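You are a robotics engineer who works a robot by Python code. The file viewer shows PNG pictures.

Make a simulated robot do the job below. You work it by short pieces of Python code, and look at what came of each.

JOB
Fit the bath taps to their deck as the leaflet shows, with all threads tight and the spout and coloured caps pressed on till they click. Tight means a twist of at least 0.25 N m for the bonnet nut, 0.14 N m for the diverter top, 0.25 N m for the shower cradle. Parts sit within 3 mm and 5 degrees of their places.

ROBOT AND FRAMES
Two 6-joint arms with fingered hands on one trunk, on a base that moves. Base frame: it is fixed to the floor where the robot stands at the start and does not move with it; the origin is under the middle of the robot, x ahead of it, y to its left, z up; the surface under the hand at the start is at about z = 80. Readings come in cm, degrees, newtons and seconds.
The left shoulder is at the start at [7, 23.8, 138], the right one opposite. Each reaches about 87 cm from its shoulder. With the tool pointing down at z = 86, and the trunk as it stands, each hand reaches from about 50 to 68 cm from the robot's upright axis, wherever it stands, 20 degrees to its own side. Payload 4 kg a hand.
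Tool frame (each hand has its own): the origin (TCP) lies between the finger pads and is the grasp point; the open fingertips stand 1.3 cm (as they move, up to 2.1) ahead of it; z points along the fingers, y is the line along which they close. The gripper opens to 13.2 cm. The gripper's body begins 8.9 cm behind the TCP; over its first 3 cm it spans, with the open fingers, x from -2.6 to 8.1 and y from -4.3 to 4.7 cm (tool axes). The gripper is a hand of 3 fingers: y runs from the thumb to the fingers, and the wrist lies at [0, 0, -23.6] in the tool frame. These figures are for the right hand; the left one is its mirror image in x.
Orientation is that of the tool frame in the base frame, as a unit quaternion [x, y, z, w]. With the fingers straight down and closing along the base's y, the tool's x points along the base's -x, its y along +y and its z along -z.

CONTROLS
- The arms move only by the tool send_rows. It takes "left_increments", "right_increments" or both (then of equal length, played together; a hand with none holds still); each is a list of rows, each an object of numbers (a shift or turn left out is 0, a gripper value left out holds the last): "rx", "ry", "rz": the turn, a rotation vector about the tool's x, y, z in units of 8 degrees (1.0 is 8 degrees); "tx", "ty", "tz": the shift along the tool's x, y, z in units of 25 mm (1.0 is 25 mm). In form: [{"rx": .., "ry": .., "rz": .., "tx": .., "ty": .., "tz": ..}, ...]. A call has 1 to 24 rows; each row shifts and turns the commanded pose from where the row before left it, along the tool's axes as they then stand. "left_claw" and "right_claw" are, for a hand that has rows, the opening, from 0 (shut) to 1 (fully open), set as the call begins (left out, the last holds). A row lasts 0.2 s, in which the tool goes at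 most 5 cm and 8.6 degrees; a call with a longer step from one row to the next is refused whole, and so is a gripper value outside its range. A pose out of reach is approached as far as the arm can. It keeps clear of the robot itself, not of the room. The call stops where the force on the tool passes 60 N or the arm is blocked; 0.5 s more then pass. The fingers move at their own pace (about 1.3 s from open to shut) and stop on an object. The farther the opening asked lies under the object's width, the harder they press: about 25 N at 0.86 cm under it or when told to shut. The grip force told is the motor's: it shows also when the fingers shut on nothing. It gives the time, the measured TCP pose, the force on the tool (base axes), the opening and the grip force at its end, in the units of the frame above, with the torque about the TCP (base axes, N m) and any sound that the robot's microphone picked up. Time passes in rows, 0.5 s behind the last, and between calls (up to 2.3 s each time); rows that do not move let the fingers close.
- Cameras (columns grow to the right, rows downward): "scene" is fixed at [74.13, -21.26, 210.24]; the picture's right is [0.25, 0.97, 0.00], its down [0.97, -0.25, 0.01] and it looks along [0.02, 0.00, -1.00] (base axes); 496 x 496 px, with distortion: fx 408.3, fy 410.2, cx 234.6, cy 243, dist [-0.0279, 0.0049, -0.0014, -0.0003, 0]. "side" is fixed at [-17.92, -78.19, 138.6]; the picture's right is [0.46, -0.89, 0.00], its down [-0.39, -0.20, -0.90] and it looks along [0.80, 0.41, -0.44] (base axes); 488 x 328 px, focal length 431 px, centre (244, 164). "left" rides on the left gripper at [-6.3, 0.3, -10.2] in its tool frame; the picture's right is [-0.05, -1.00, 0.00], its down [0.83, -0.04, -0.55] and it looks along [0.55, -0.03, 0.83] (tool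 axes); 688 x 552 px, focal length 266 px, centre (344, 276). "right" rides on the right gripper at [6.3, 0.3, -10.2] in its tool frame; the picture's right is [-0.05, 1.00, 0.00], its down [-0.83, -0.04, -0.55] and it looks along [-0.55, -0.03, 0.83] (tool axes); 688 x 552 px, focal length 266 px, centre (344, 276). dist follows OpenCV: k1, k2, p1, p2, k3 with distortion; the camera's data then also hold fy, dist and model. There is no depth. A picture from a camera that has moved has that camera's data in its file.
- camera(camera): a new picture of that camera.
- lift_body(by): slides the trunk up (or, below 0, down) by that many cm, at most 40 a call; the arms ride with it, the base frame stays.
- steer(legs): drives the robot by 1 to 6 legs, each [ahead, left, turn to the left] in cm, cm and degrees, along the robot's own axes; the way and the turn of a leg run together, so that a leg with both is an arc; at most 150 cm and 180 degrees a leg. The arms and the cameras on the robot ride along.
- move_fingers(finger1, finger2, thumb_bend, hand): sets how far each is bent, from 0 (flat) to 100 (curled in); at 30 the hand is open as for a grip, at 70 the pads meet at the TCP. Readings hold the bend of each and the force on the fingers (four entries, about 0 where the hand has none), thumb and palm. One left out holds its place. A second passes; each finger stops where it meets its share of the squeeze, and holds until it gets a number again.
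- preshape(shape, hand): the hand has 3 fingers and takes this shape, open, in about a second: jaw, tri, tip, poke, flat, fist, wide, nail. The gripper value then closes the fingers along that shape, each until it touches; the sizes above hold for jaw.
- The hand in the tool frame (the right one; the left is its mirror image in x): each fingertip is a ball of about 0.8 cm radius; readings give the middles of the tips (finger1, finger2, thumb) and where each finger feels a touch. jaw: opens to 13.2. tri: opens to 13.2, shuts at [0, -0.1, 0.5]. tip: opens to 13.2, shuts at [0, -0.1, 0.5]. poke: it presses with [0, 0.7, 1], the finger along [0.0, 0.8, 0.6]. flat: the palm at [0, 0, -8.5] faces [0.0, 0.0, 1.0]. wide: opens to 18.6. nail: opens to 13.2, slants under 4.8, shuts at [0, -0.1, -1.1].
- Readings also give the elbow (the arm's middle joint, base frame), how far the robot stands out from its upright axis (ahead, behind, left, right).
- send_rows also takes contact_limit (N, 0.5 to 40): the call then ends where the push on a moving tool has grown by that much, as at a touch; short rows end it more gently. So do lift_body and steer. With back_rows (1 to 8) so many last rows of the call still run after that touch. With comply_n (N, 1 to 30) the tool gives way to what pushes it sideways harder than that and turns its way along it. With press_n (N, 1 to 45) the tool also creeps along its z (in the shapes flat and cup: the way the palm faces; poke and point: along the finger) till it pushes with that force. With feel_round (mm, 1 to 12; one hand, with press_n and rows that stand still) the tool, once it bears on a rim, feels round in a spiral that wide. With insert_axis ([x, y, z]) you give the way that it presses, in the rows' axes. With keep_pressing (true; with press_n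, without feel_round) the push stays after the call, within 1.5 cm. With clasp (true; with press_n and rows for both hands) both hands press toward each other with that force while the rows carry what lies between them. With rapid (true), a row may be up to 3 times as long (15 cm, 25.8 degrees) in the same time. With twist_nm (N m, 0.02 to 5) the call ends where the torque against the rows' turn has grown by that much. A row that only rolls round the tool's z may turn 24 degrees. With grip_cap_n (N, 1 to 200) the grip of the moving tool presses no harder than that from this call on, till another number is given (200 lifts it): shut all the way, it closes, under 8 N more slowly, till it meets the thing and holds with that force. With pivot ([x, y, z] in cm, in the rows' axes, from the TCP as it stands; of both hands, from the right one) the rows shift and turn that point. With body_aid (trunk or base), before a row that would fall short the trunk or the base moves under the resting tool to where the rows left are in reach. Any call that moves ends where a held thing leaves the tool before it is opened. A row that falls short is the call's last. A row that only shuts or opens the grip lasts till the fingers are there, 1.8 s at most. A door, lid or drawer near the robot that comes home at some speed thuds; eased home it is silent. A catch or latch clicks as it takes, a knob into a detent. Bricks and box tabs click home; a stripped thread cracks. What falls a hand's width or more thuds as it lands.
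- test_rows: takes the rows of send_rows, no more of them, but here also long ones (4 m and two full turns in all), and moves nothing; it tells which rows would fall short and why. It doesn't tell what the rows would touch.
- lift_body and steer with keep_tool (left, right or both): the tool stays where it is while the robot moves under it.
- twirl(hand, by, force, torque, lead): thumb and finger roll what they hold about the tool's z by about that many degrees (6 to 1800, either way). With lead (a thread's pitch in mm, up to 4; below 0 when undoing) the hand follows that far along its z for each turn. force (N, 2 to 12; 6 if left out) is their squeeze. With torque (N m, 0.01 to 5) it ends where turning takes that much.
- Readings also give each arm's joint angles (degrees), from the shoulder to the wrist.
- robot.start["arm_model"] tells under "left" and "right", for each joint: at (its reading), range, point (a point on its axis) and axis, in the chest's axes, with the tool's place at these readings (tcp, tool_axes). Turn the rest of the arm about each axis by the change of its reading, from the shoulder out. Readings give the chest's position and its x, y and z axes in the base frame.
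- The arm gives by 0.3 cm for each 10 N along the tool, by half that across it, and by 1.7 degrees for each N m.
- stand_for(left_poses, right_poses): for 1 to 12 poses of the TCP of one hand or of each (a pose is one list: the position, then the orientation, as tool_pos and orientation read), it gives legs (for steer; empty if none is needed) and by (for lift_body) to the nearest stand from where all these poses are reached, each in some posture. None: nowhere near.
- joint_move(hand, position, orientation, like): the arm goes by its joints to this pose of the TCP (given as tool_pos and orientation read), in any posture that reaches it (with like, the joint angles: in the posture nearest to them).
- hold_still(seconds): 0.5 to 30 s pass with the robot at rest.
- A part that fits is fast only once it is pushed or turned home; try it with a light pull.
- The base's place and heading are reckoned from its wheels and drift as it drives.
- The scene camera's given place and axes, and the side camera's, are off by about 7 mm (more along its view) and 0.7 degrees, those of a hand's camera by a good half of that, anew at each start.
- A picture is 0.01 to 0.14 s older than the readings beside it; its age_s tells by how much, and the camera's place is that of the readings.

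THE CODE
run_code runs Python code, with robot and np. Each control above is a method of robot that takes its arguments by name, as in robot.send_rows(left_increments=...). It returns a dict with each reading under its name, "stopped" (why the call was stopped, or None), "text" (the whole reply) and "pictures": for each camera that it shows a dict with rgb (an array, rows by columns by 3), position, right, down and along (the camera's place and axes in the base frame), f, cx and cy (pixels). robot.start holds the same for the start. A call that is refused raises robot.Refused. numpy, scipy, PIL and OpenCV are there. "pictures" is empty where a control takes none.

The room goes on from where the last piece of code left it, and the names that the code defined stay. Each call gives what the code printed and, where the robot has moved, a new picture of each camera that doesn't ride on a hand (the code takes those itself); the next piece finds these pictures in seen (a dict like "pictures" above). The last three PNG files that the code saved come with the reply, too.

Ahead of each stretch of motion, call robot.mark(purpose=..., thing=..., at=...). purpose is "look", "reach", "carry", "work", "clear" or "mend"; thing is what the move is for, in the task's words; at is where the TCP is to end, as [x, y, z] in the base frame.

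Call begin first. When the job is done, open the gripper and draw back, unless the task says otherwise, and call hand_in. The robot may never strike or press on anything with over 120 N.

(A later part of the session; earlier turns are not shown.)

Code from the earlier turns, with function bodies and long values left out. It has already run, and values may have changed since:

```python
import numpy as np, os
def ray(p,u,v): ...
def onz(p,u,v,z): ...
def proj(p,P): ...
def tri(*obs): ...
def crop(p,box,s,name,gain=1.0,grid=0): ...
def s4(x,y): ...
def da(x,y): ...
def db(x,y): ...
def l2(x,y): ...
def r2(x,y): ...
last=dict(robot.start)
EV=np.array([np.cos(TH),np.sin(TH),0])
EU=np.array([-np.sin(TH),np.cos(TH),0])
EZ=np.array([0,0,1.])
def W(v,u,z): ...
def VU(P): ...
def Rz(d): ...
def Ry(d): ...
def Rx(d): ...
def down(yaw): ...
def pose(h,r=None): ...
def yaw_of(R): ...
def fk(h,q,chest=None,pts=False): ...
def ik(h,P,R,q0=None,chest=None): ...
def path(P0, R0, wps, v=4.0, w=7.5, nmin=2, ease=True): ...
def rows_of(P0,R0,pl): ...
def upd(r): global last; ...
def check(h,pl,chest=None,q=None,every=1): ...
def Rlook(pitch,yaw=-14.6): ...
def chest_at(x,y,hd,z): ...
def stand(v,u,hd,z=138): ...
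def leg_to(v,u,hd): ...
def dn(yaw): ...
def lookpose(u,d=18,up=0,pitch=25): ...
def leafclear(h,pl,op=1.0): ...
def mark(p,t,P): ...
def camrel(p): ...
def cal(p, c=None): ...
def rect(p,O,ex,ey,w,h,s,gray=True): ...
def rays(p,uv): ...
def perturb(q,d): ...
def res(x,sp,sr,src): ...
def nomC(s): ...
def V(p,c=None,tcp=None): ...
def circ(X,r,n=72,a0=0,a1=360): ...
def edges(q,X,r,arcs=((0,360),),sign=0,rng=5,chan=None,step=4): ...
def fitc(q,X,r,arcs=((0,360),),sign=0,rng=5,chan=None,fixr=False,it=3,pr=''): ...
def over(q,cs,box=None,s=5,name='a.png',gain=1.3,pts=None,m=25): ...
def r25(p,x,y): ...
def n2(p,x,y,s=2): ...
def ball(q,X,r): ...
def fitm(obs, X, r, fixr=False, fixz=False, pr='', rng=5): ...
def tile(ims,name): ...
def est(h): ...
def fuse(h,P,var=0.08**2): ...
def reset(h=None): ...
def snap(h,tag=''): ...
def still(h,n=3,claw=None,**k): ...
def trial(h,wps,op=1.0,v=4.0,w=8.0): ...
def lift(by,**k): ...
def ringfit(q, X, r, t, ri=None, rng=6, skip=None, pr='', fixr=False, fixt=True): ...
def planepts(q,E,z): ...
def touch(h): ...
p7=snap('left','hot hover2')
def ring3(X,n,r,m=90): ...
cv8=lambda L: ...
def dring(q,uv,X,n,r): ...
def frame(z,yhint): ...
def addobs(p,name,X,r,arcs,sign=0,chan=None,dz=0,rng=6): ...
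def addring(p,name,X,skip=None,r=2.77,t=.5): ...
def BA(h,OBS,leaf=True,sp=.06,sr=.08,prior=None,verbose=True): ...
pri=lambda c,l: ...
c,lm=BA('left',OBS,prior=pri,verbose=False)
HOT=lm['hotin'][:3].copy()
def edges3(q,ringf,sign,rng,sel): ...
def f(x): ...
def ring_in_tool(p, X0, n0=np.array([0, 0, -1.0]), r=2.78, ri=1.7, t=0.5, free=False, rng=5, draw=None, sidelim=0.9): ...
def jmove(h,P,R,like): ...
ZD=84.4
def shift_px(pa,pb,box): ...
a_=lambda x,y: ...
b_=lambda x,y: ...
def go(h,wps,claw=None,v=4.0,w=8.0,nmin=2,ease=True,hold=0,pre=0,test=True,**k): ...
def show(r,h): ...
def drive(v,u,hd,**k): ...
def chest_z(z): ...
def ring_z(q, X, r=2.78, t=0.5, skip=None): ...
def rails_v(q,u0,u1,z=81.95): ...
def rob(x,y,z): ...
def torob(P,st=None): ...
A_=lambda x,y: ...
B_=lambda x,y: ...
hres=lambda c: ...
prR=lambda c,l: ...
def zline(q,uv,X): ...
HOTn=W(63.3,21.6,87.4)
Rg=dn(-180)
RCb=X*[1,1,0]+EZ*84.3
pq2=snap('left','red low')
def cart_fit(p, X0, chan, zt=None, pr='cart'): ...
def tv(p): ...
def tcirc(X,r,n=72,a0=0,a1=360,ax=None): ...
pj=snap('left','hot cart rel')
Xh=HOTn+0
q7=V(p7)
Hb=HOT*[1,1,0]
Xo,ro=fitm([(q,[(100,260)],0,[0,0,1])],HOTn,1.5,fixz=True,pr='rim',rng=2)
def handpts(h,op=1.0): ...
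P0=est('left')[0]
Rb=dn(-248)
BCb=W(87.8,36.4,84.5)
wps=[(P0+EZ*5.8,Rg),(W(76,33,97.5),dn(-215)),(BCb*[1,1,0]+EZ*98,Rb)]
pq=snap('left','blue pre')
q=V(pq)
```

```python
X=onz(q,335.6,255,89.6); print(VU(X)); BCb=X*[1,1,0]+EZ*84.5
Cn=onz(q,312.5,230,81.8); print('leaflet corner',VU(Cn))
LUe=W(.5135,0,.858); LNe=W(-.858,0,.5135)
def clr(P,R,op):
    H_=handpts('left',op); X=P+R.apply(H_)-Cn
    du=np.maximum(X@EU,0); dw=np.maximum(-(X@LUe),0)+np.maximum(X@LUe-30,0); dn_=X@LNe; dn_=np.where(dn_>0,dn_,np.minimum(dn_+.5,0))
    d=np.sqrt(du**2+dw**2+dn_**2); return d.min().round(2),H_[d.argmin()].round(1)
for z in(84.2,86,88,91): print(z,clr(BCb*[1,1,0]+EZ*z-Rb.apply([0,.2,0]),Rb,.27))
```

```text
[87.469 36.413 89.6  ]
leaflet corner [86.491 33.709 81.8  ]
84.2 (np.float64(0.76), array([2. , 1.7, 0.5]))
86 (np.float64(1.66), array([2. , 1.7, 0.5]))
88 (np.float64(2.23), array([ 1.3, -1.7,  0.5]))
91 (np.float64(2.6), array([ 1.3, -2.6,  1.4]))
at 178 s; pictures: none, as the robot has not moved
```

```python
G=BCb-Rb.apply([0,.2,0]); G[2]=84.2
r=go('left',[(G+EZ*5,Rb),(G,Rb)],v=1.2,contact_limit=4)
pq2=snap('left','blue low'); q=V(pq2)
Xc,rc=cart_fit(pq2,BCb,[-1,0,1]); P,R=est('left'); Xin=R.inv().apply(Xc-P); print('in tool',Xin)
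if not r['stopped'] and abs(Xin[0])<.3 and abs(Xin[1]-.2)<.35:
    still('left',4,claw=0,grip_cap_n=8); touch('left')
    if last['left_gripper_width']>.8:
        mark('carry','blue cartridge',W(63.3,-2.3,88.8)); r=lift(10); touch('left')
pg2=snap('left','blue lifted')
tile([over(q,[circ(Xc,rc)],box=(270,190,400,410),s=4.5,gain=1.6,name=None),crop(pg2,(270,190,400,410),4.5,None,1.6,20)],'a.png')
```

```text
t=181.4 left vu=[87.79 36.4  84.21] yaw=-248.2 z=[ 0.002 -0.001 -1.   ] F=[-0.6, 0.5, -0.3] M=[-0.01, 0.0, 0.02] w=3.6 g=0.0 q=[37.8, 29.3, 0.0, 43.6, 22.9, -85.5, -162.7]
   rows 7 err [ 0.14 -0.08  0.01] [-0.08 -0.09 -0.15]
cart vu [87.51 36.45 84.5 ] r 1.036 inl 19 / 19 rms 0.011
in tool [-0.081  0.194 -0.268]
t=183.3 left vu=[87.78 36.4  84.24] yaw=-248.2 z=[ 0.002 -0.001 -1.   ] F=[0.1, -0.2, 0.5] M=[-0.03, 0.03, 0.01] w=1.49 g=5.8 q=[37.8, 29.3, 0.0, 43.8, 22.9, -85.5, -162.7]
   tips [[-1.19, 1.48, 0.53], [1.19, 1.6, 0.52], [0.03, -1.58, 0.44]] ff [1.9, 2.2, 0.0, 0.0, 4.3, 0.0]
    ['left_touch: [[-0.82, 0.95, 0.52], [0.82, 0.98, 0.5], [-0.02, -0.98, 0.36]]']
chest [20.36, -2.96, 143.31] None L [87.705 36.578 94.31 ] R [ 54.37  -39.777 105.72 ]
    ['left_touch: [[-0.75, 1.11, 0.52], [0.83, 1.02, 0.49], [-0.04, -0.91, 0.38]]']
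at 185 s; pictures: scene, side, a.png
```

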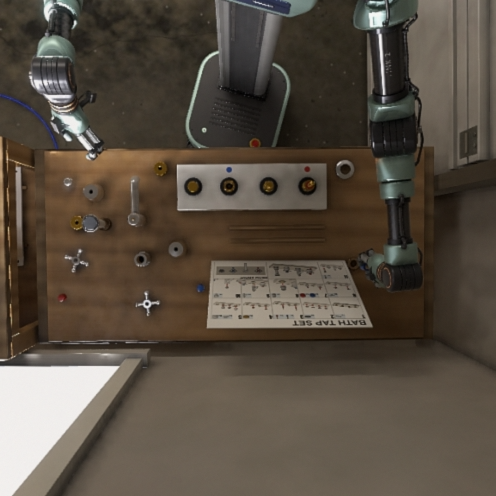

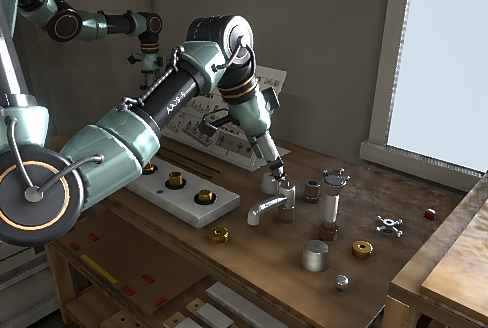

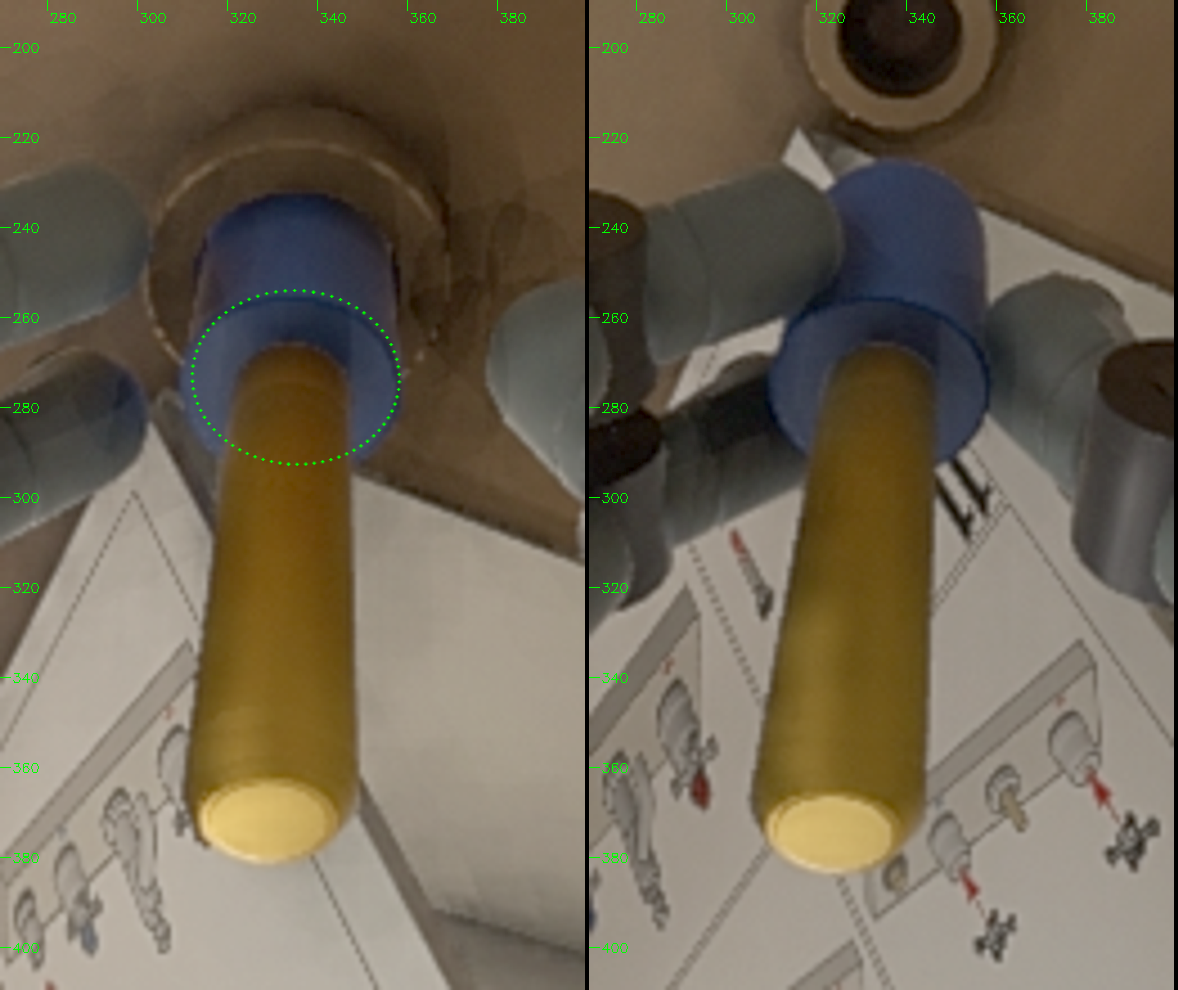

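```python
COn=W(63.15,-2.3,87.4); Rg=dn(-215); Cb=np.array([-.05,.2,2.7])
mark('carry','blue cartridge',COn+EZ*1.4)
P0=est('left')[0]
go('left',[(W(81,33,95),dn(-240)),(rob(45,22.5,94.5),Rg)],v=3.5)
r=drive(15,-13,-15)
G=COn+EZ*.9-Rg.apply(Cb)
go('left',[(G+EZ*1.8,Rg),(G,Rg)],v=2)
ph=snap('left','cold cart'); q=V(ph); P,R=est('left')
over(q,[circ(COn,1.15),circ(COn,1.52),P+R.apply(tcirc(Cb,1.1))],box=(270,160,410,310),s=7,gain=1.4)
```

```text
t=188.2 left vu=[70.01 11.21 94.54] yaw=-215.2 z=[ 0.     0.002 -1.   ] F=[-0.3, 0.3, -1.2] M=[0.0, 0.02, 0.02] w=1.41 g=8.1 q=[7.6, -2.5, 0.0, 99.2, -2.5, -106.7, -109.3]
   rows 11 err [0.15 0.04 0.04] [ 0.1  -0.05 -0.17]
base [ 14.716 -12.943] -15.07 None [10.97, -16.66, 143.36] L [64.244 -3.249 94.65 ] R [ 49.57  -54.569 105.67 ]
t=191.4 left vu=[63.38 -1.95 91.13] yaw=-214.8 z=[-0.002  0.002 -1.   ] F=[0.5, -0.7, -0.6] M=[-0.03, -0.01, 0.0] w=1.41 g=7.9 q=[4.7, -0.8, 0.0, 96.4, -0.8, -101.1, -109.8]
   rows 4 err [0.07 0.22 0.13] [0.15 0.06 0.19]
at 191 s; pictures: scene, side, a.png
```

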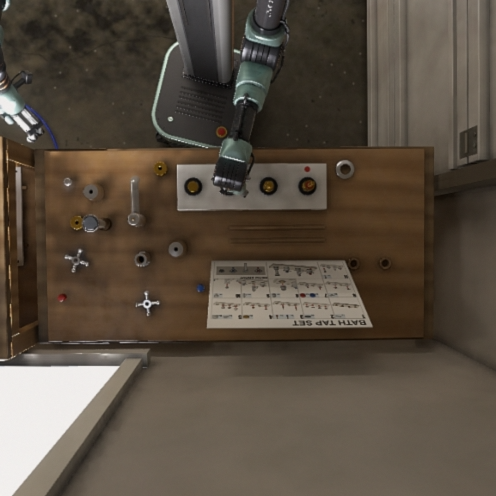

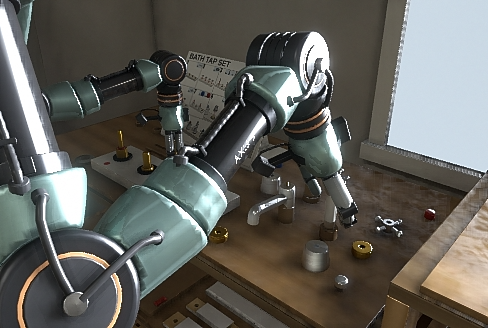

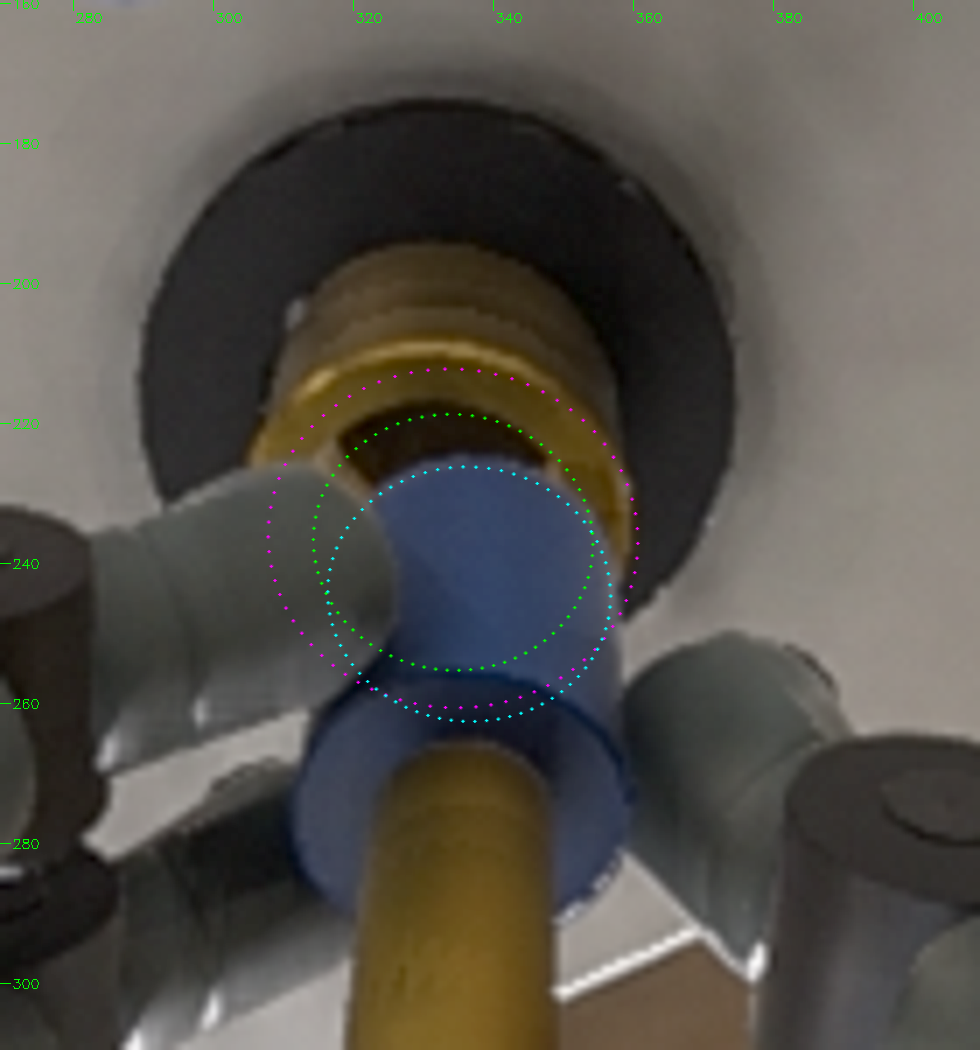

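```python
def camaz(q,X): d=VU(q['position']-X); return np.degrees(np.arctan2(d[1],d[0]))
a=camaz(q,COn)
Xw_,_=ringfit(q,COn*[1,1,0]+EZ*84.9,2.78,.5,skip=[(a+180,80)],pr='washer')
Xi,ri=fitm([(q,[(a-40,a+45)],0,[1,1,0])],COn+R.apply([-.1,.15,0]),1.15,fixz=True,fixr=True,pr='bore',rng=2)
Xo,ro=fitm([(q,[(a-70,a+70)],-1,[1,1,0])],Xi,1.6,fixz=True,fixr=True,pr='outer',rng=2)
print('in tool',R.inv().apply(Xi-P),R.inv().apply(Xo-P),R.inv().apply(Xw_-P))
Cb=np.array([-.08,.2,2.8]); A=Xi-R.apply(Cb); A[2]=0
r=go('left',[(A+EZ*90.45,Rg),(A+EZ*88.7,Rg)],v=.4,contact_limit=3); touch('left')
pi_=snap('left','cold cart in'); crop(pi_,(270,180,410,400),4.5,'a.png',1.5,20)
```

```text
washer vu [62.98 -2.45 84.9 ] r 2.824 inl 40 / 40 rms 0.012
bore vu [62.98 -2.37 87.4 ] r 1.15 inl 21 / 21 rms 0.006
outer vu [62.94 -2.35 87.4 ] r 1.6 inl 33 / 34 rms 0.014
in tool [-0.116  0.51   3.691] [-0.159  0.512  3.691] [-0.065  0.572  6.19 ]
t=192.8 left vu=[63.37 -2.1  90.31] yaw=-214.8 z=[-0.004  0.003 -1.   ] F=[-0.2, 1.6, -0.7] M=[0.03, -0.01, -0.03] w=1.41 g=8.1 q=[4.5, -1.4, 0.0, 95.2, -1.5, -99.8, -109.9]
    stopped in row 5 (left hand): the force on the tool changed by as much as was asked; the commanded pose now lies on the row's line, as far along as the tool got
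   rows 8 err [0.2  0.16 1.61] [0.2  0.16 0.19]
    ['left_touch: [[-0.76, 0.98, 0.51], [0.75, 1.02, 0.47], [-0.09, -0.85, 0.4]]']
at 193 s; pictures: scene, side, a.png
```

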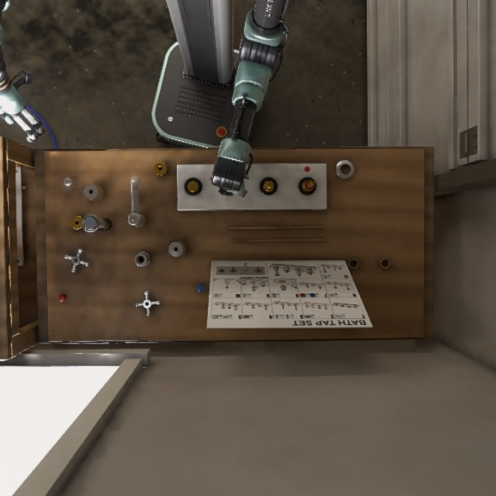

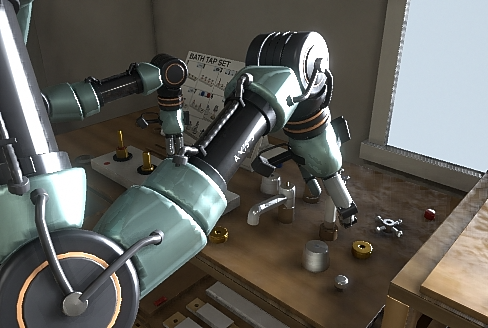

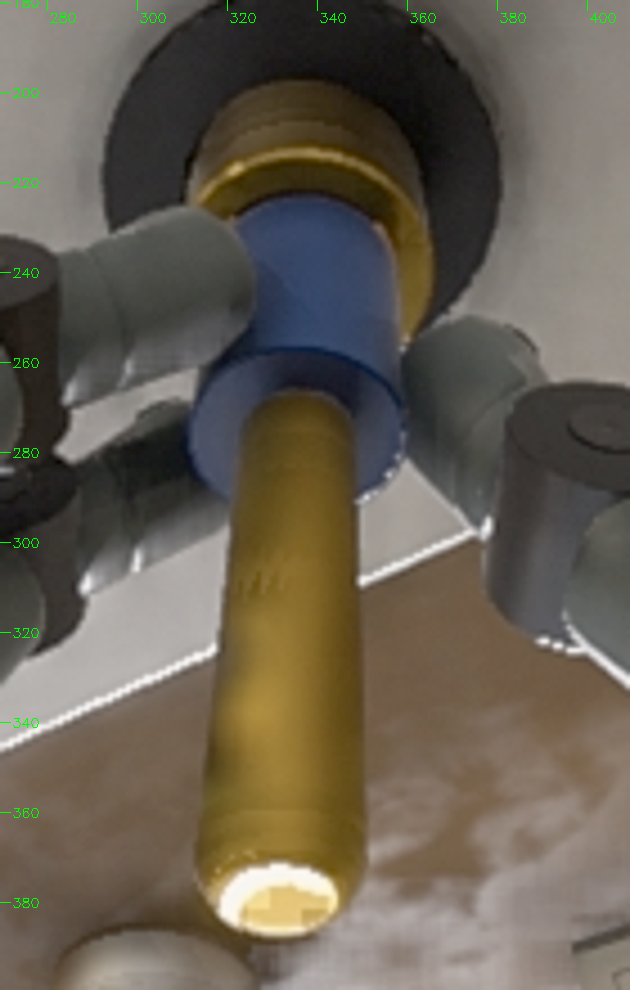

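```python
q=V(pi_); P,R=est('left'); qt=tv(pi_)
Xo,ro=fitm([(q,[(a-70,a+70)],-1,[1,1,0])],Xi,1.6,fixz=True,fixr=True,pr='outer',rng=2)
print('post in tool',R.inv().apply(Xo-P)+[.04,0,0])
A=onz(qt,335.6,277.5,-.45); B=onz(qt,331.5,380,-5.5); ax=(A-B)/np.linalg.norm(A-B); C=A+ax*3.3; print(A,B,C,proj(qt,tcirc(C,1.1))[:,1].min())
A=P+R.apply([.15,.02,0])
r=go('left',[(A+EZ*.05,Rg),(A*[1,1,0]+EZ*88.75,Rg)],v=.35,contact_limit=3.5); touch('left')
pi_=snap('left','cold cart in'); crop(pi_,(270,180,410,400),4.5,'a.png',1.5,20)
```

```text
outer vu [63.11 -2.26 87.4 ] r 1.6 inl 31 / 32 rms 0.021
post in tool [-0.194  0.196  2.877]
[-0.029  0.172 -0.45 ] [ 0.205  0.157 -5.5  ] [-0.182  0.182  2.846] 222.75940462410432
t=194.4 left vu=[63.3  -2.28 89.47] yaw=-214.8 z=[-0.004  0.003 -1.   ] F=[-0.5, 2.2, 0.7] M=[0.05, 0.0, -0.02] w=1.41 g=8.1 q=[4.6, -1.6, 0.0, 93.8, -1.7, -98.4, -109.9]
    stopped in row 5 (left hand): the force on the tool changed by as much as was asked; the commanded pose now lies on the row's line, as far along as the tool got
   rows 6 err [-0.24  0.06  0.72] [0.2  0.16 0.19]
    ['left_touch: [[-0.75, 1.04, 0.58], [0.76, 1.04, 0.5], [0.07, -0.82, 0.45]]']
at 194 s; pictures: scene, side, a.png
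```

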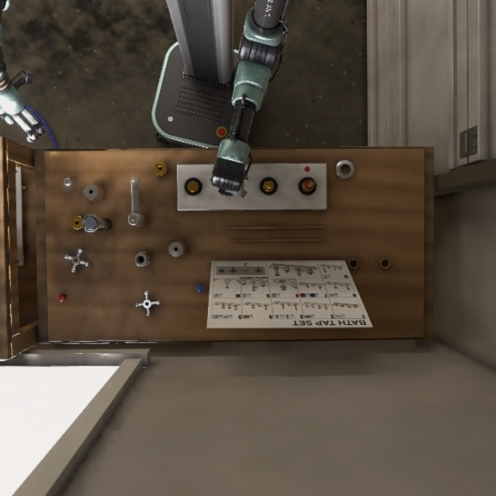

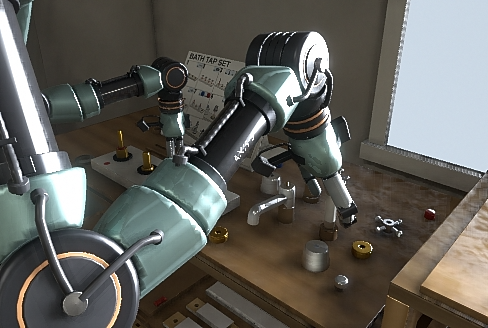

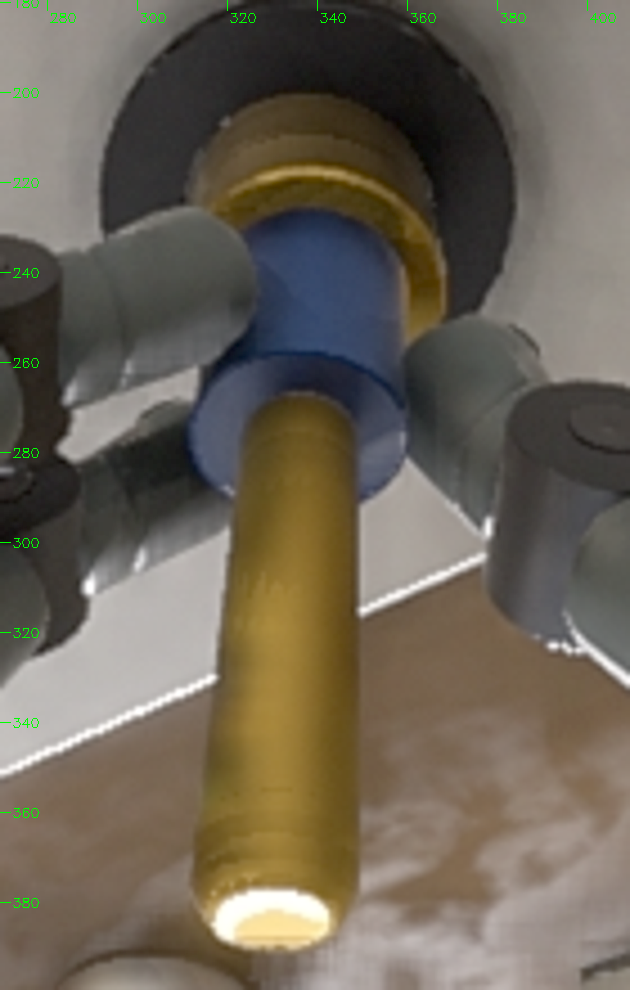

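```python
q=V(pi_); P,R=est('left')
Xo,ro=fitm([(q,[(a-70,a+70)],-1,[1,1,0])],Xi,1.6,fixz=True,fixr=True,pr='outer',rng=3)
d=R.inv().apply(Xo-P)+[.04,0,0]; print('post in tool',d)
A=P+R.apply([d[0]+.04,d[1]-.18,0])
r=go('left',[(A-EZ*.05,Rg),(A*[1,1,0]+EZ*88.8,Rg)],v=.25,contact_limit=4); touch('left')
P0=est('left')[0]; mark('clear','blue cartridge',P0+EZ*6)
go('left',[(P0+EZ*.4,Rg)],claw=4.0/13.2,grip_cap_n=20,v=.2,pre=1)
pj=snap('left','cold cart rel'); q=V(pj)
Xo,ro=fitm([(q,[(a-70,a+70)],-1,[1,1,0])],Xo,1.6,fixz=True,fixr=True,pr='outer',rng=3)
over(q,[circ(Xo+EZ*.35,1.1),circ(Xo+EZ*5.5,.5)],box=(270,180,410,400),s=4.5,gain=1.5)
```

```text
outer vu [62.97 -2.22 87.4 ] r 1.6 inl 30 / 30 rms 0.01
post in tool [-0.264  0.103  2.117]
t=195.8 left vu=[63.16 -2.32 88.87] yaw=-214.8 z=[ 0.  0. -1.] F=[0.7, 0.6, 1.0] M=[-0.01, 0.0, 0.02] w=1.37 g=8.0 q=[4.1, -1.3, 0.0, 93.0, -1.3, -97.0, -109.8]
   rows 5 err [ 0.02 -0.2   0.07] [0.   0.   0.19]
    ['left_touch: [[-0.76, 1.03, 0.49], [0.77, 0.97, 0.69], [0.04, -0.85, 0.4]]']
t=198.0 left vu=[63.24 -2.25 89.07] yaw=-214.8 z=[-0.002  0.002 -1.   ] F=[0.0, -0.1, 0.0] M=[0.02, -0.04, -0.04] w=4.07 g=0.2 q=[4.1, -1.3, 0.0, 93.5, -1.4, -97.6, -109.8]
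   rows 5 err [ 0.08 -0.05 -0.16] [0.15 0.06 0.19]
outer vu [63.03 -2.32 87.4 ] r 1.6 inl 35 / 35 rms 0.025
at 198 s; pictures: scene, side, a.png
```

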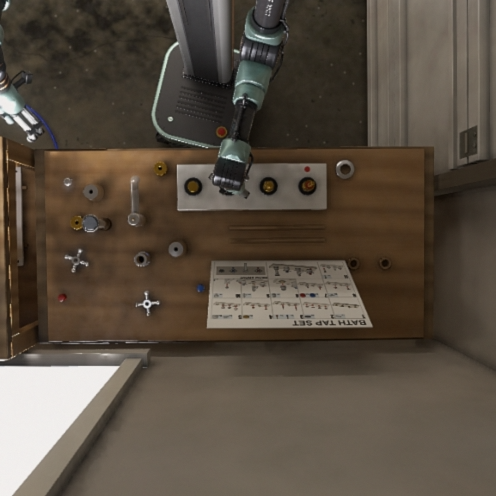

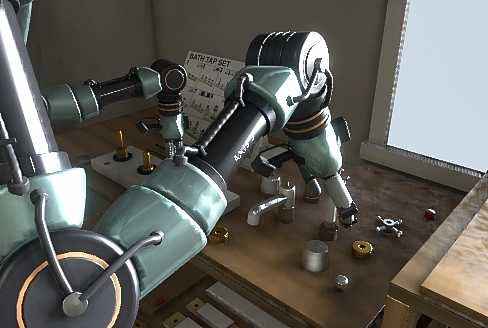

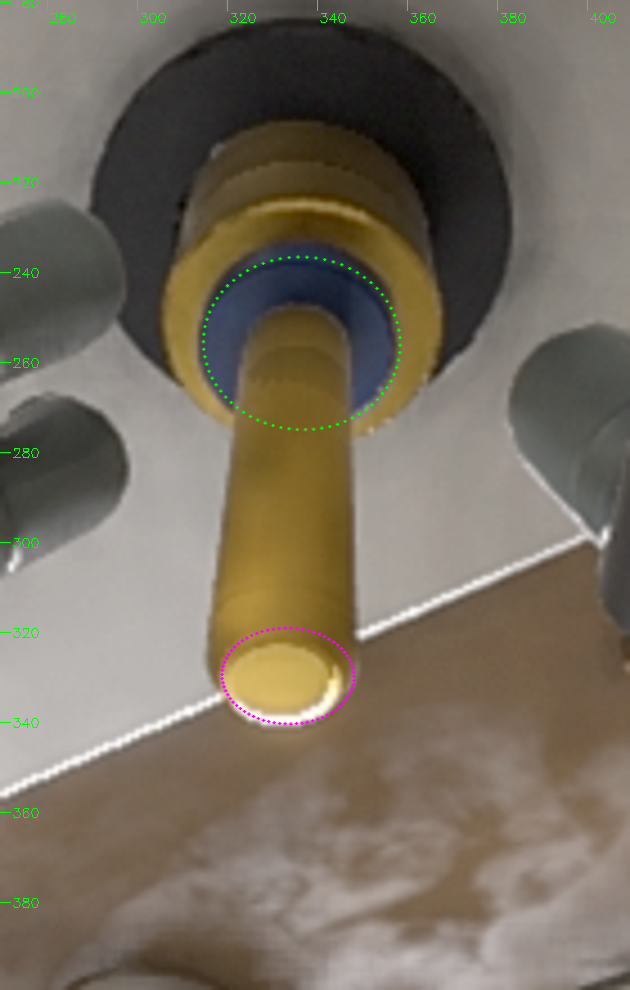

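```python
P0=est('left')[0]; hd=last['robot x, y, heading'][2]
Rpk=Rz(hd)*Ry(-15)*down(-190); Ppk=rob(42,31,last['chest position'][2]-42)
mark('clear','blue cartridge',Ppk)
go('left',[(P0+EZ*6,Rg),(Ppk,Rpk)],v=3.5)
NA=W(58,-23.5,83.2); mark('reach','bonnet nut',NA)
r=drive(16,-3,28)
pr4=snap('right','r4'); crop(pr4,(0,0,688,552),1.6,'a.png',1.1,50)
for nm,P,yw in(('nutA',NA,90),('nutA hi',NA+EZ*10,90),('cold hi',W(63.3,-2.3,95),100),('cold',W(63.3,-2.3,88),100),('nutB',W(73.5,-49.5,83),80),('nutB hi',W(73.5,-49.5,99),80)):
    q_,e=ik('right',P,dn(yw),[0,20,0,90,20,-90,-150]); print(nm,q_.round(0),round(e,2),VU(fk('right',q_,None,True)[2][3]).round(0))
```

```text
t=199.8 left vu=[ 63.22   6.11 101.26] yaw=-204.9 z=[ 0.249 -0.069 -0.966] F=[-0.8, -0.3, -1.0] M=[-0.02, 0.0, -0.01] w=4.07 g=0.0 q=[-7.0, 25.3, 0.0, 123.6, 23.8, -98.6, -86.3]
   rows 6 err [-0.11  0.03 -0.15] [-0.03  0.08 -0.18]
base [15.803 -3.605] 27.13 None [14.92, -7.3, 143.18] L [ 39.443  43.337 101.23 ] R [ 69.965 -10.757 105.72 ]
nutA [ -24.   29.    0.  103.   27.  -77. -147.] 0.0 [ 32. -39. 116.]
nutA hi [ -30.   47.    0.  121.   40.  -83. -131.] 0.0 [ 36. -46. 123.]
cold hi [   3.   -7.    0.  105.   -7. -108. -165.] 0.0 [ 36. -16. 112.]
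cold [   2.   -5.    0.   94.   -5.  -96. -163.] 0.0 [ 35. -17. 111.]
nutB [  -6.   51.    0.   53.   58.  -62. -172.] 1.97 [ 45. -43. 123.]
nutB hi [ -41.   90.    0.   73.  105.  -52. -165.] 1.08 [ 50. -49. 141.]
at 202 s; pictures: scene, side, a.png
```

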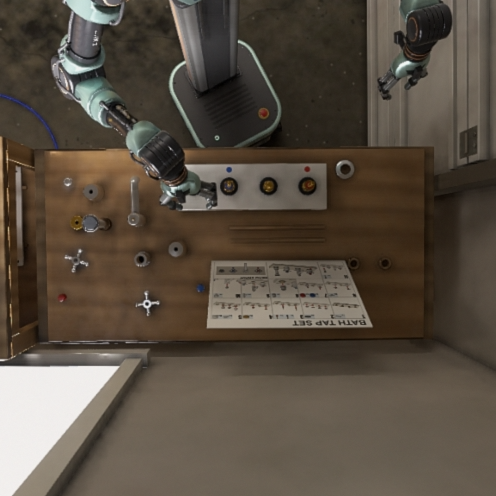

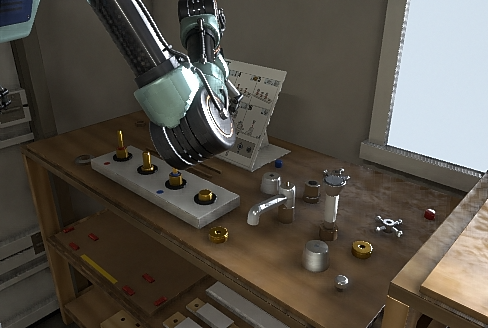

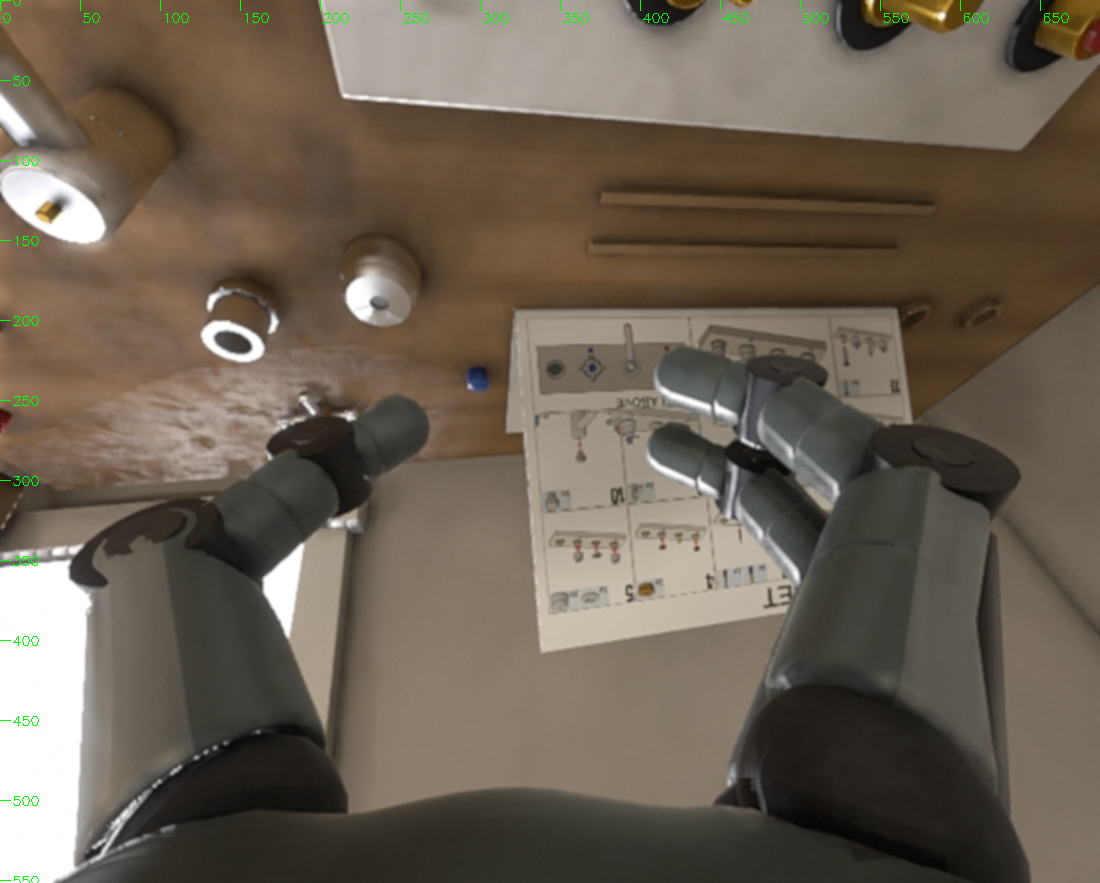

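```python
q=V(pr4); print(VU(onz(q,213.5,60.5,ZD)),VU(onz(q,638,93.5,ZD)))
r=upd(robot.preshape(shape='jaw',hand='right'))
Rg=dn(90); mark('reach','bonnet nut',NA)
go('right',[(W(60,-21.5,96),dn(75)),(NA+EZ*6.5,Rg),(NA+EZ*4.5,Rg)],claw=6.0/13.2,v=3.5,grip_cap_n=25)
pn=snap('right','nutA pre'); q=V(pn)
over(q,[circ(NA,2.0)],box=(180,90,500,340),s=4.5,gain=1.3)
```

```text
[ 69.927 -17.797  84.4  ] [70.133 28.026 84.4  ]
t=206.4 right vu=[ 57.94 -23.51  87.92] yaw=-269.8 z=[ 0.001  0.002 -1.   ] F=[0.5, 0.2, -0.2] M=[0.01, 0.02, -0.02] w=5.92 g=0.1 q=[-27.7, 35.7, 0.0, 112.6, 31.5, -81.1, -139.9]
   rows 13 err [-0.06 -0.01  0.22] [ 0.07 -0.09  0.25]
at 206 s; pictures: scene, side, a.png
```

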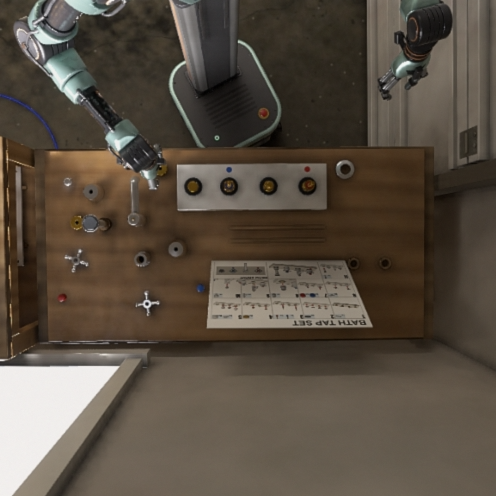

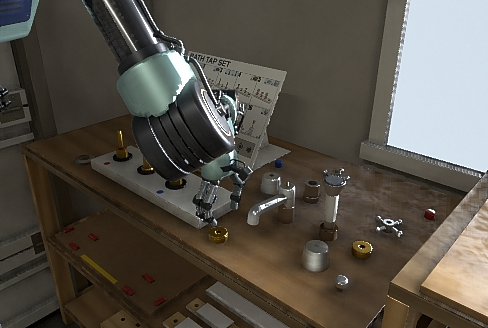

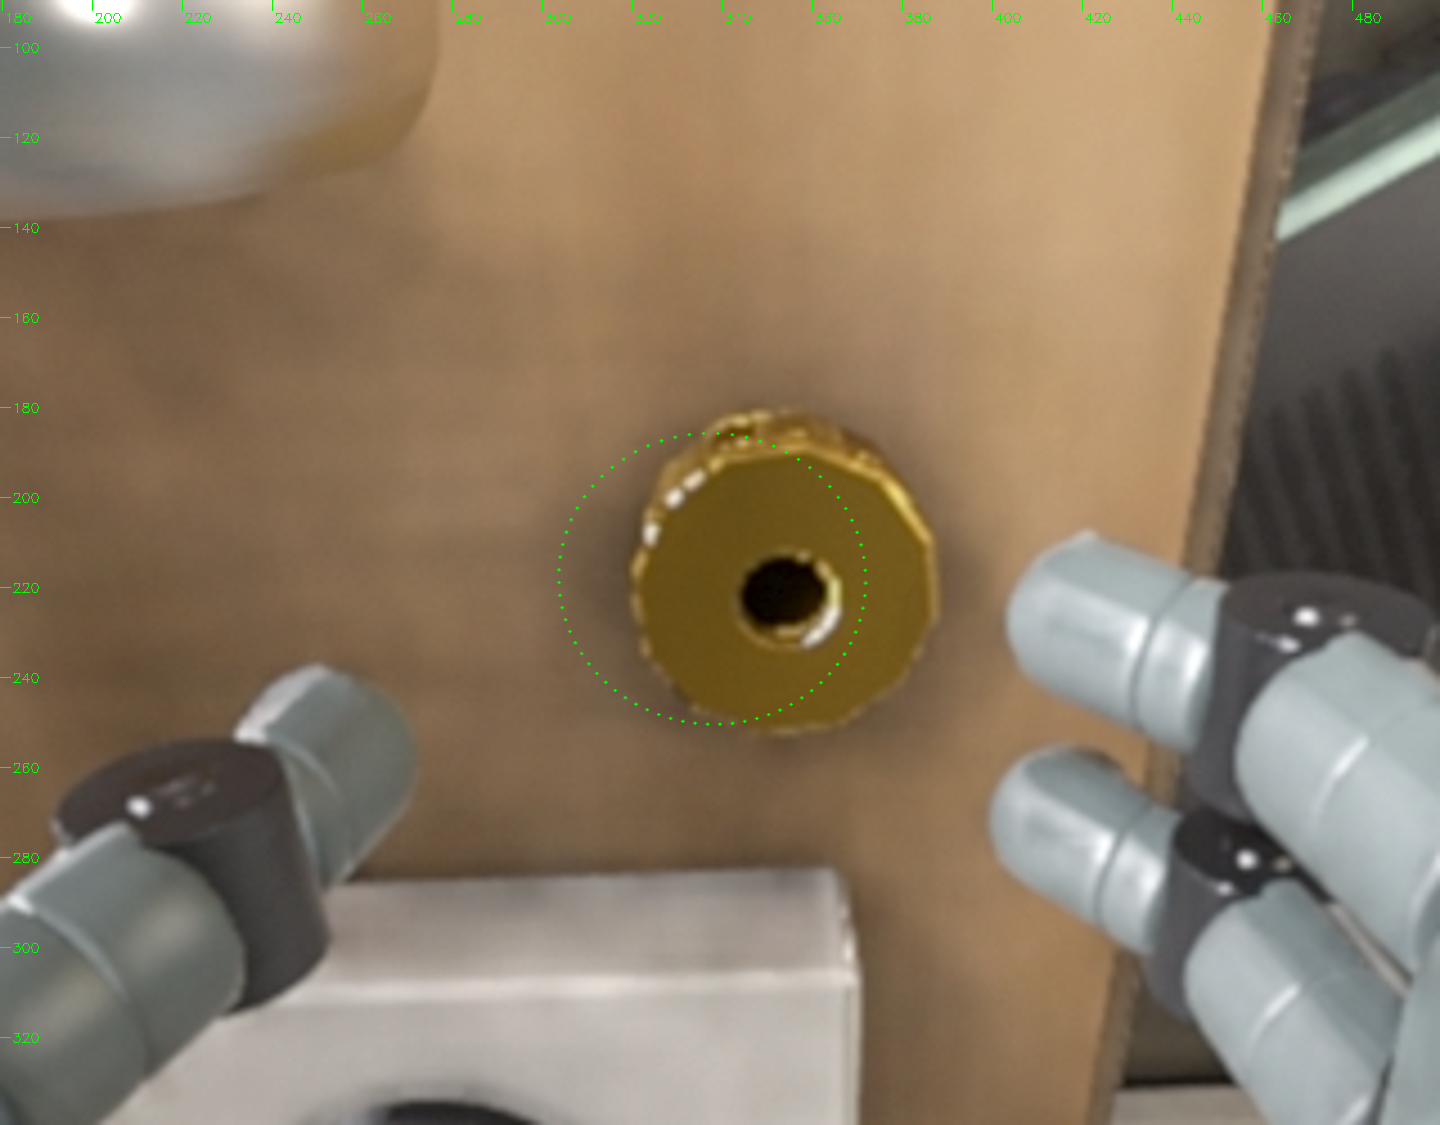

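```python
NA=onz(q,354.6,221.8,83.1); print(VU(NA))
G=NA-Rg.apply([0,.1,0]); G[2]=82.85
go('right',[(G+EZ*2.5,Rg),(G,Rg)],v=1.5)
pn2=snap('right','nutA low'); q2=V(pn2)
over(q2,[circ(NA,2.0),circ(NA,.68)],box=(230,170,450,340),s=6,gain=1.3)
```

```text
[ 57.012 -23.331  83.1  ]
t=207.8 right vu=[ 57.03 -23.29  82.69] yaw=-269.8 z=[ 0.003  0.    -1.   ] F=[-0.4, 0.5, 0.5] M=[-0.01, 0.01, 0.03] w=5.92 g=0.1 q=[-25.9, 27.3, 0.0, 103.7, 25.1, -76.3, -146.6]
   rows 5 err [-0.08  0.04 -0.16] [-0.02 -0.16  0.25]
at 208 s; pictures: scene, side, a.png
```

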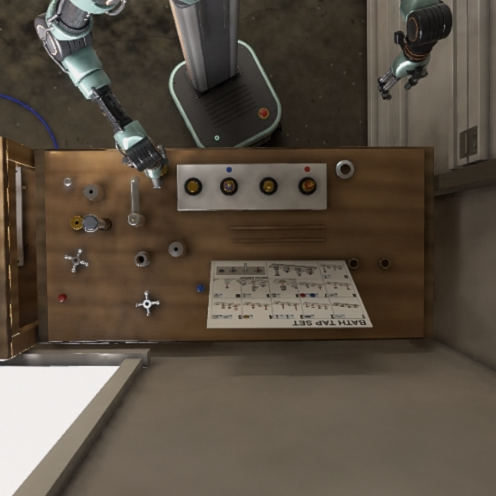

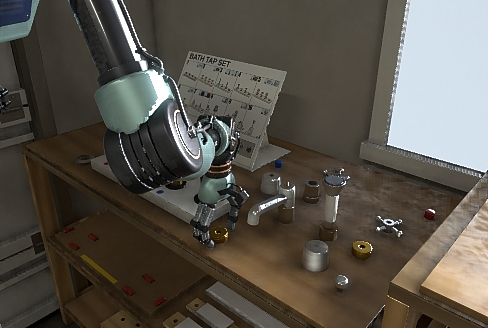

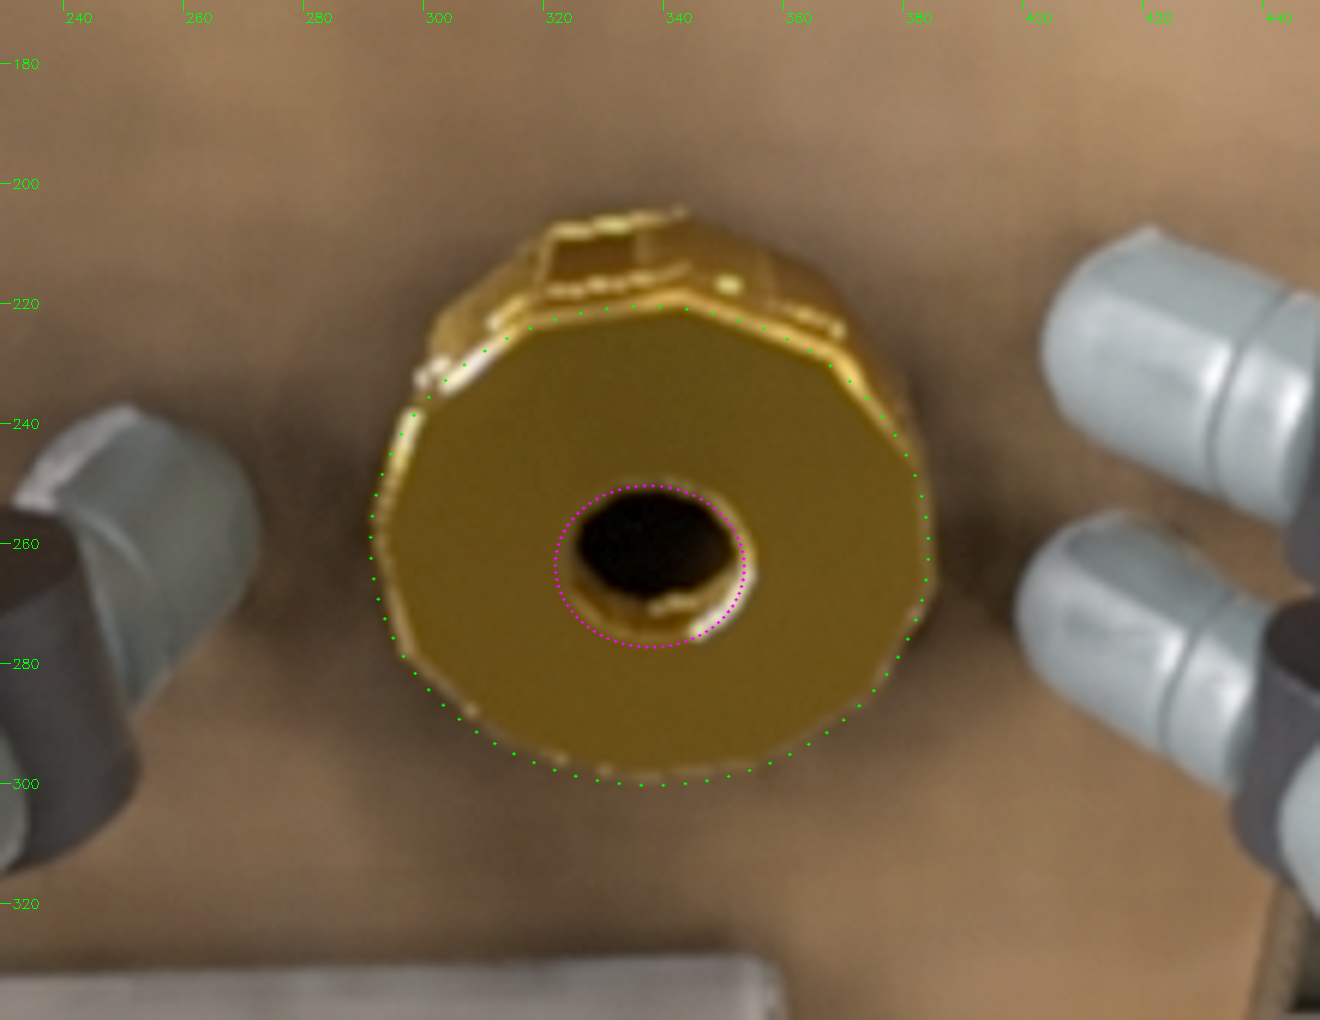

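```python
X,e=tri((q,354.6,221.8),(q2,339.3,262.7)); print('hole',VU(X),e)
still('right',4,claw=0,grip_cap_n=20); touch('right')
COn=W(63.0,-1.8,87.4); Rs=dn(100)
if last['right_gripper_width']>2.5:
    P0=est('right')[0]; mark('carry','bonnet nut',COn+EZ*1)
    G=COn*[1,1,0]+EZ*95.2-Rs.apply([0,.1,0])
    go('right',[(P0+EZ*5,Rg),(W(60,-14,94.5),dn(95)),(G+EZ*.8,Rs),(G,Rs)],v=3.2); touch('right')
    ph=snap('right','nutA hover'); q=V(ph)
    over(q,[circ(COn,1.55),circ(COn+EZ*5.5,.6),circ(COn-EZ*2.5,2.78)],box=(240,110,440,320),s=6,gain=1.3)
```

```text
hole [ 56.982 -23.109  82.583] [0.02, 0.02]
t=209.6 right vu=[ 57.04 -23.31  82.58] yaw=-269.9 z=[ 0.003  0.    -1.   ] F=[0.2, -0.4, -0.4] M=[-0.02, 0.04, 0.01] w=3.3 g=19.9 q=[-25.8, 27.3, 0.0, 103.6, 25.1, -76.3, -146.6]
   tips [[1.25, 2.45, 0.49], [-1.16, 2.48, 0.53], [0.02, -2.49, 0.42]] ff [8.1, 10.2, 0.1, 0.1, 18.0, 0.1]
    ['right_touch: [[0.75, 2.08, 0.48], [-0.89, 2.03, 0.52], [0.1, -1.84, 0.38]]']
t=212.3 right vu=[63.15 -1.56 95.33] yaw=-260.3 z=[ 0.001 -0.003 -1.   ] F=[-0.2, 0.0, -0.5] M=[-0.01, -0.02, 0.02] w=3.3 g=20.5 q=[3.1, -8.5, 0.0, 105.4, -9.1, -108.2, -165.0]
   rows 11 err [0.05 0.22 0.13] [-0.16  0.01 -0.31]
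    ['right_touch: [[0.83, 2.02, 0.45], [-0.89, 2.13, 0.55], [-0.03, -1.82, 0.46]]']
at 212 s; pictures: scene, side, a.png
```

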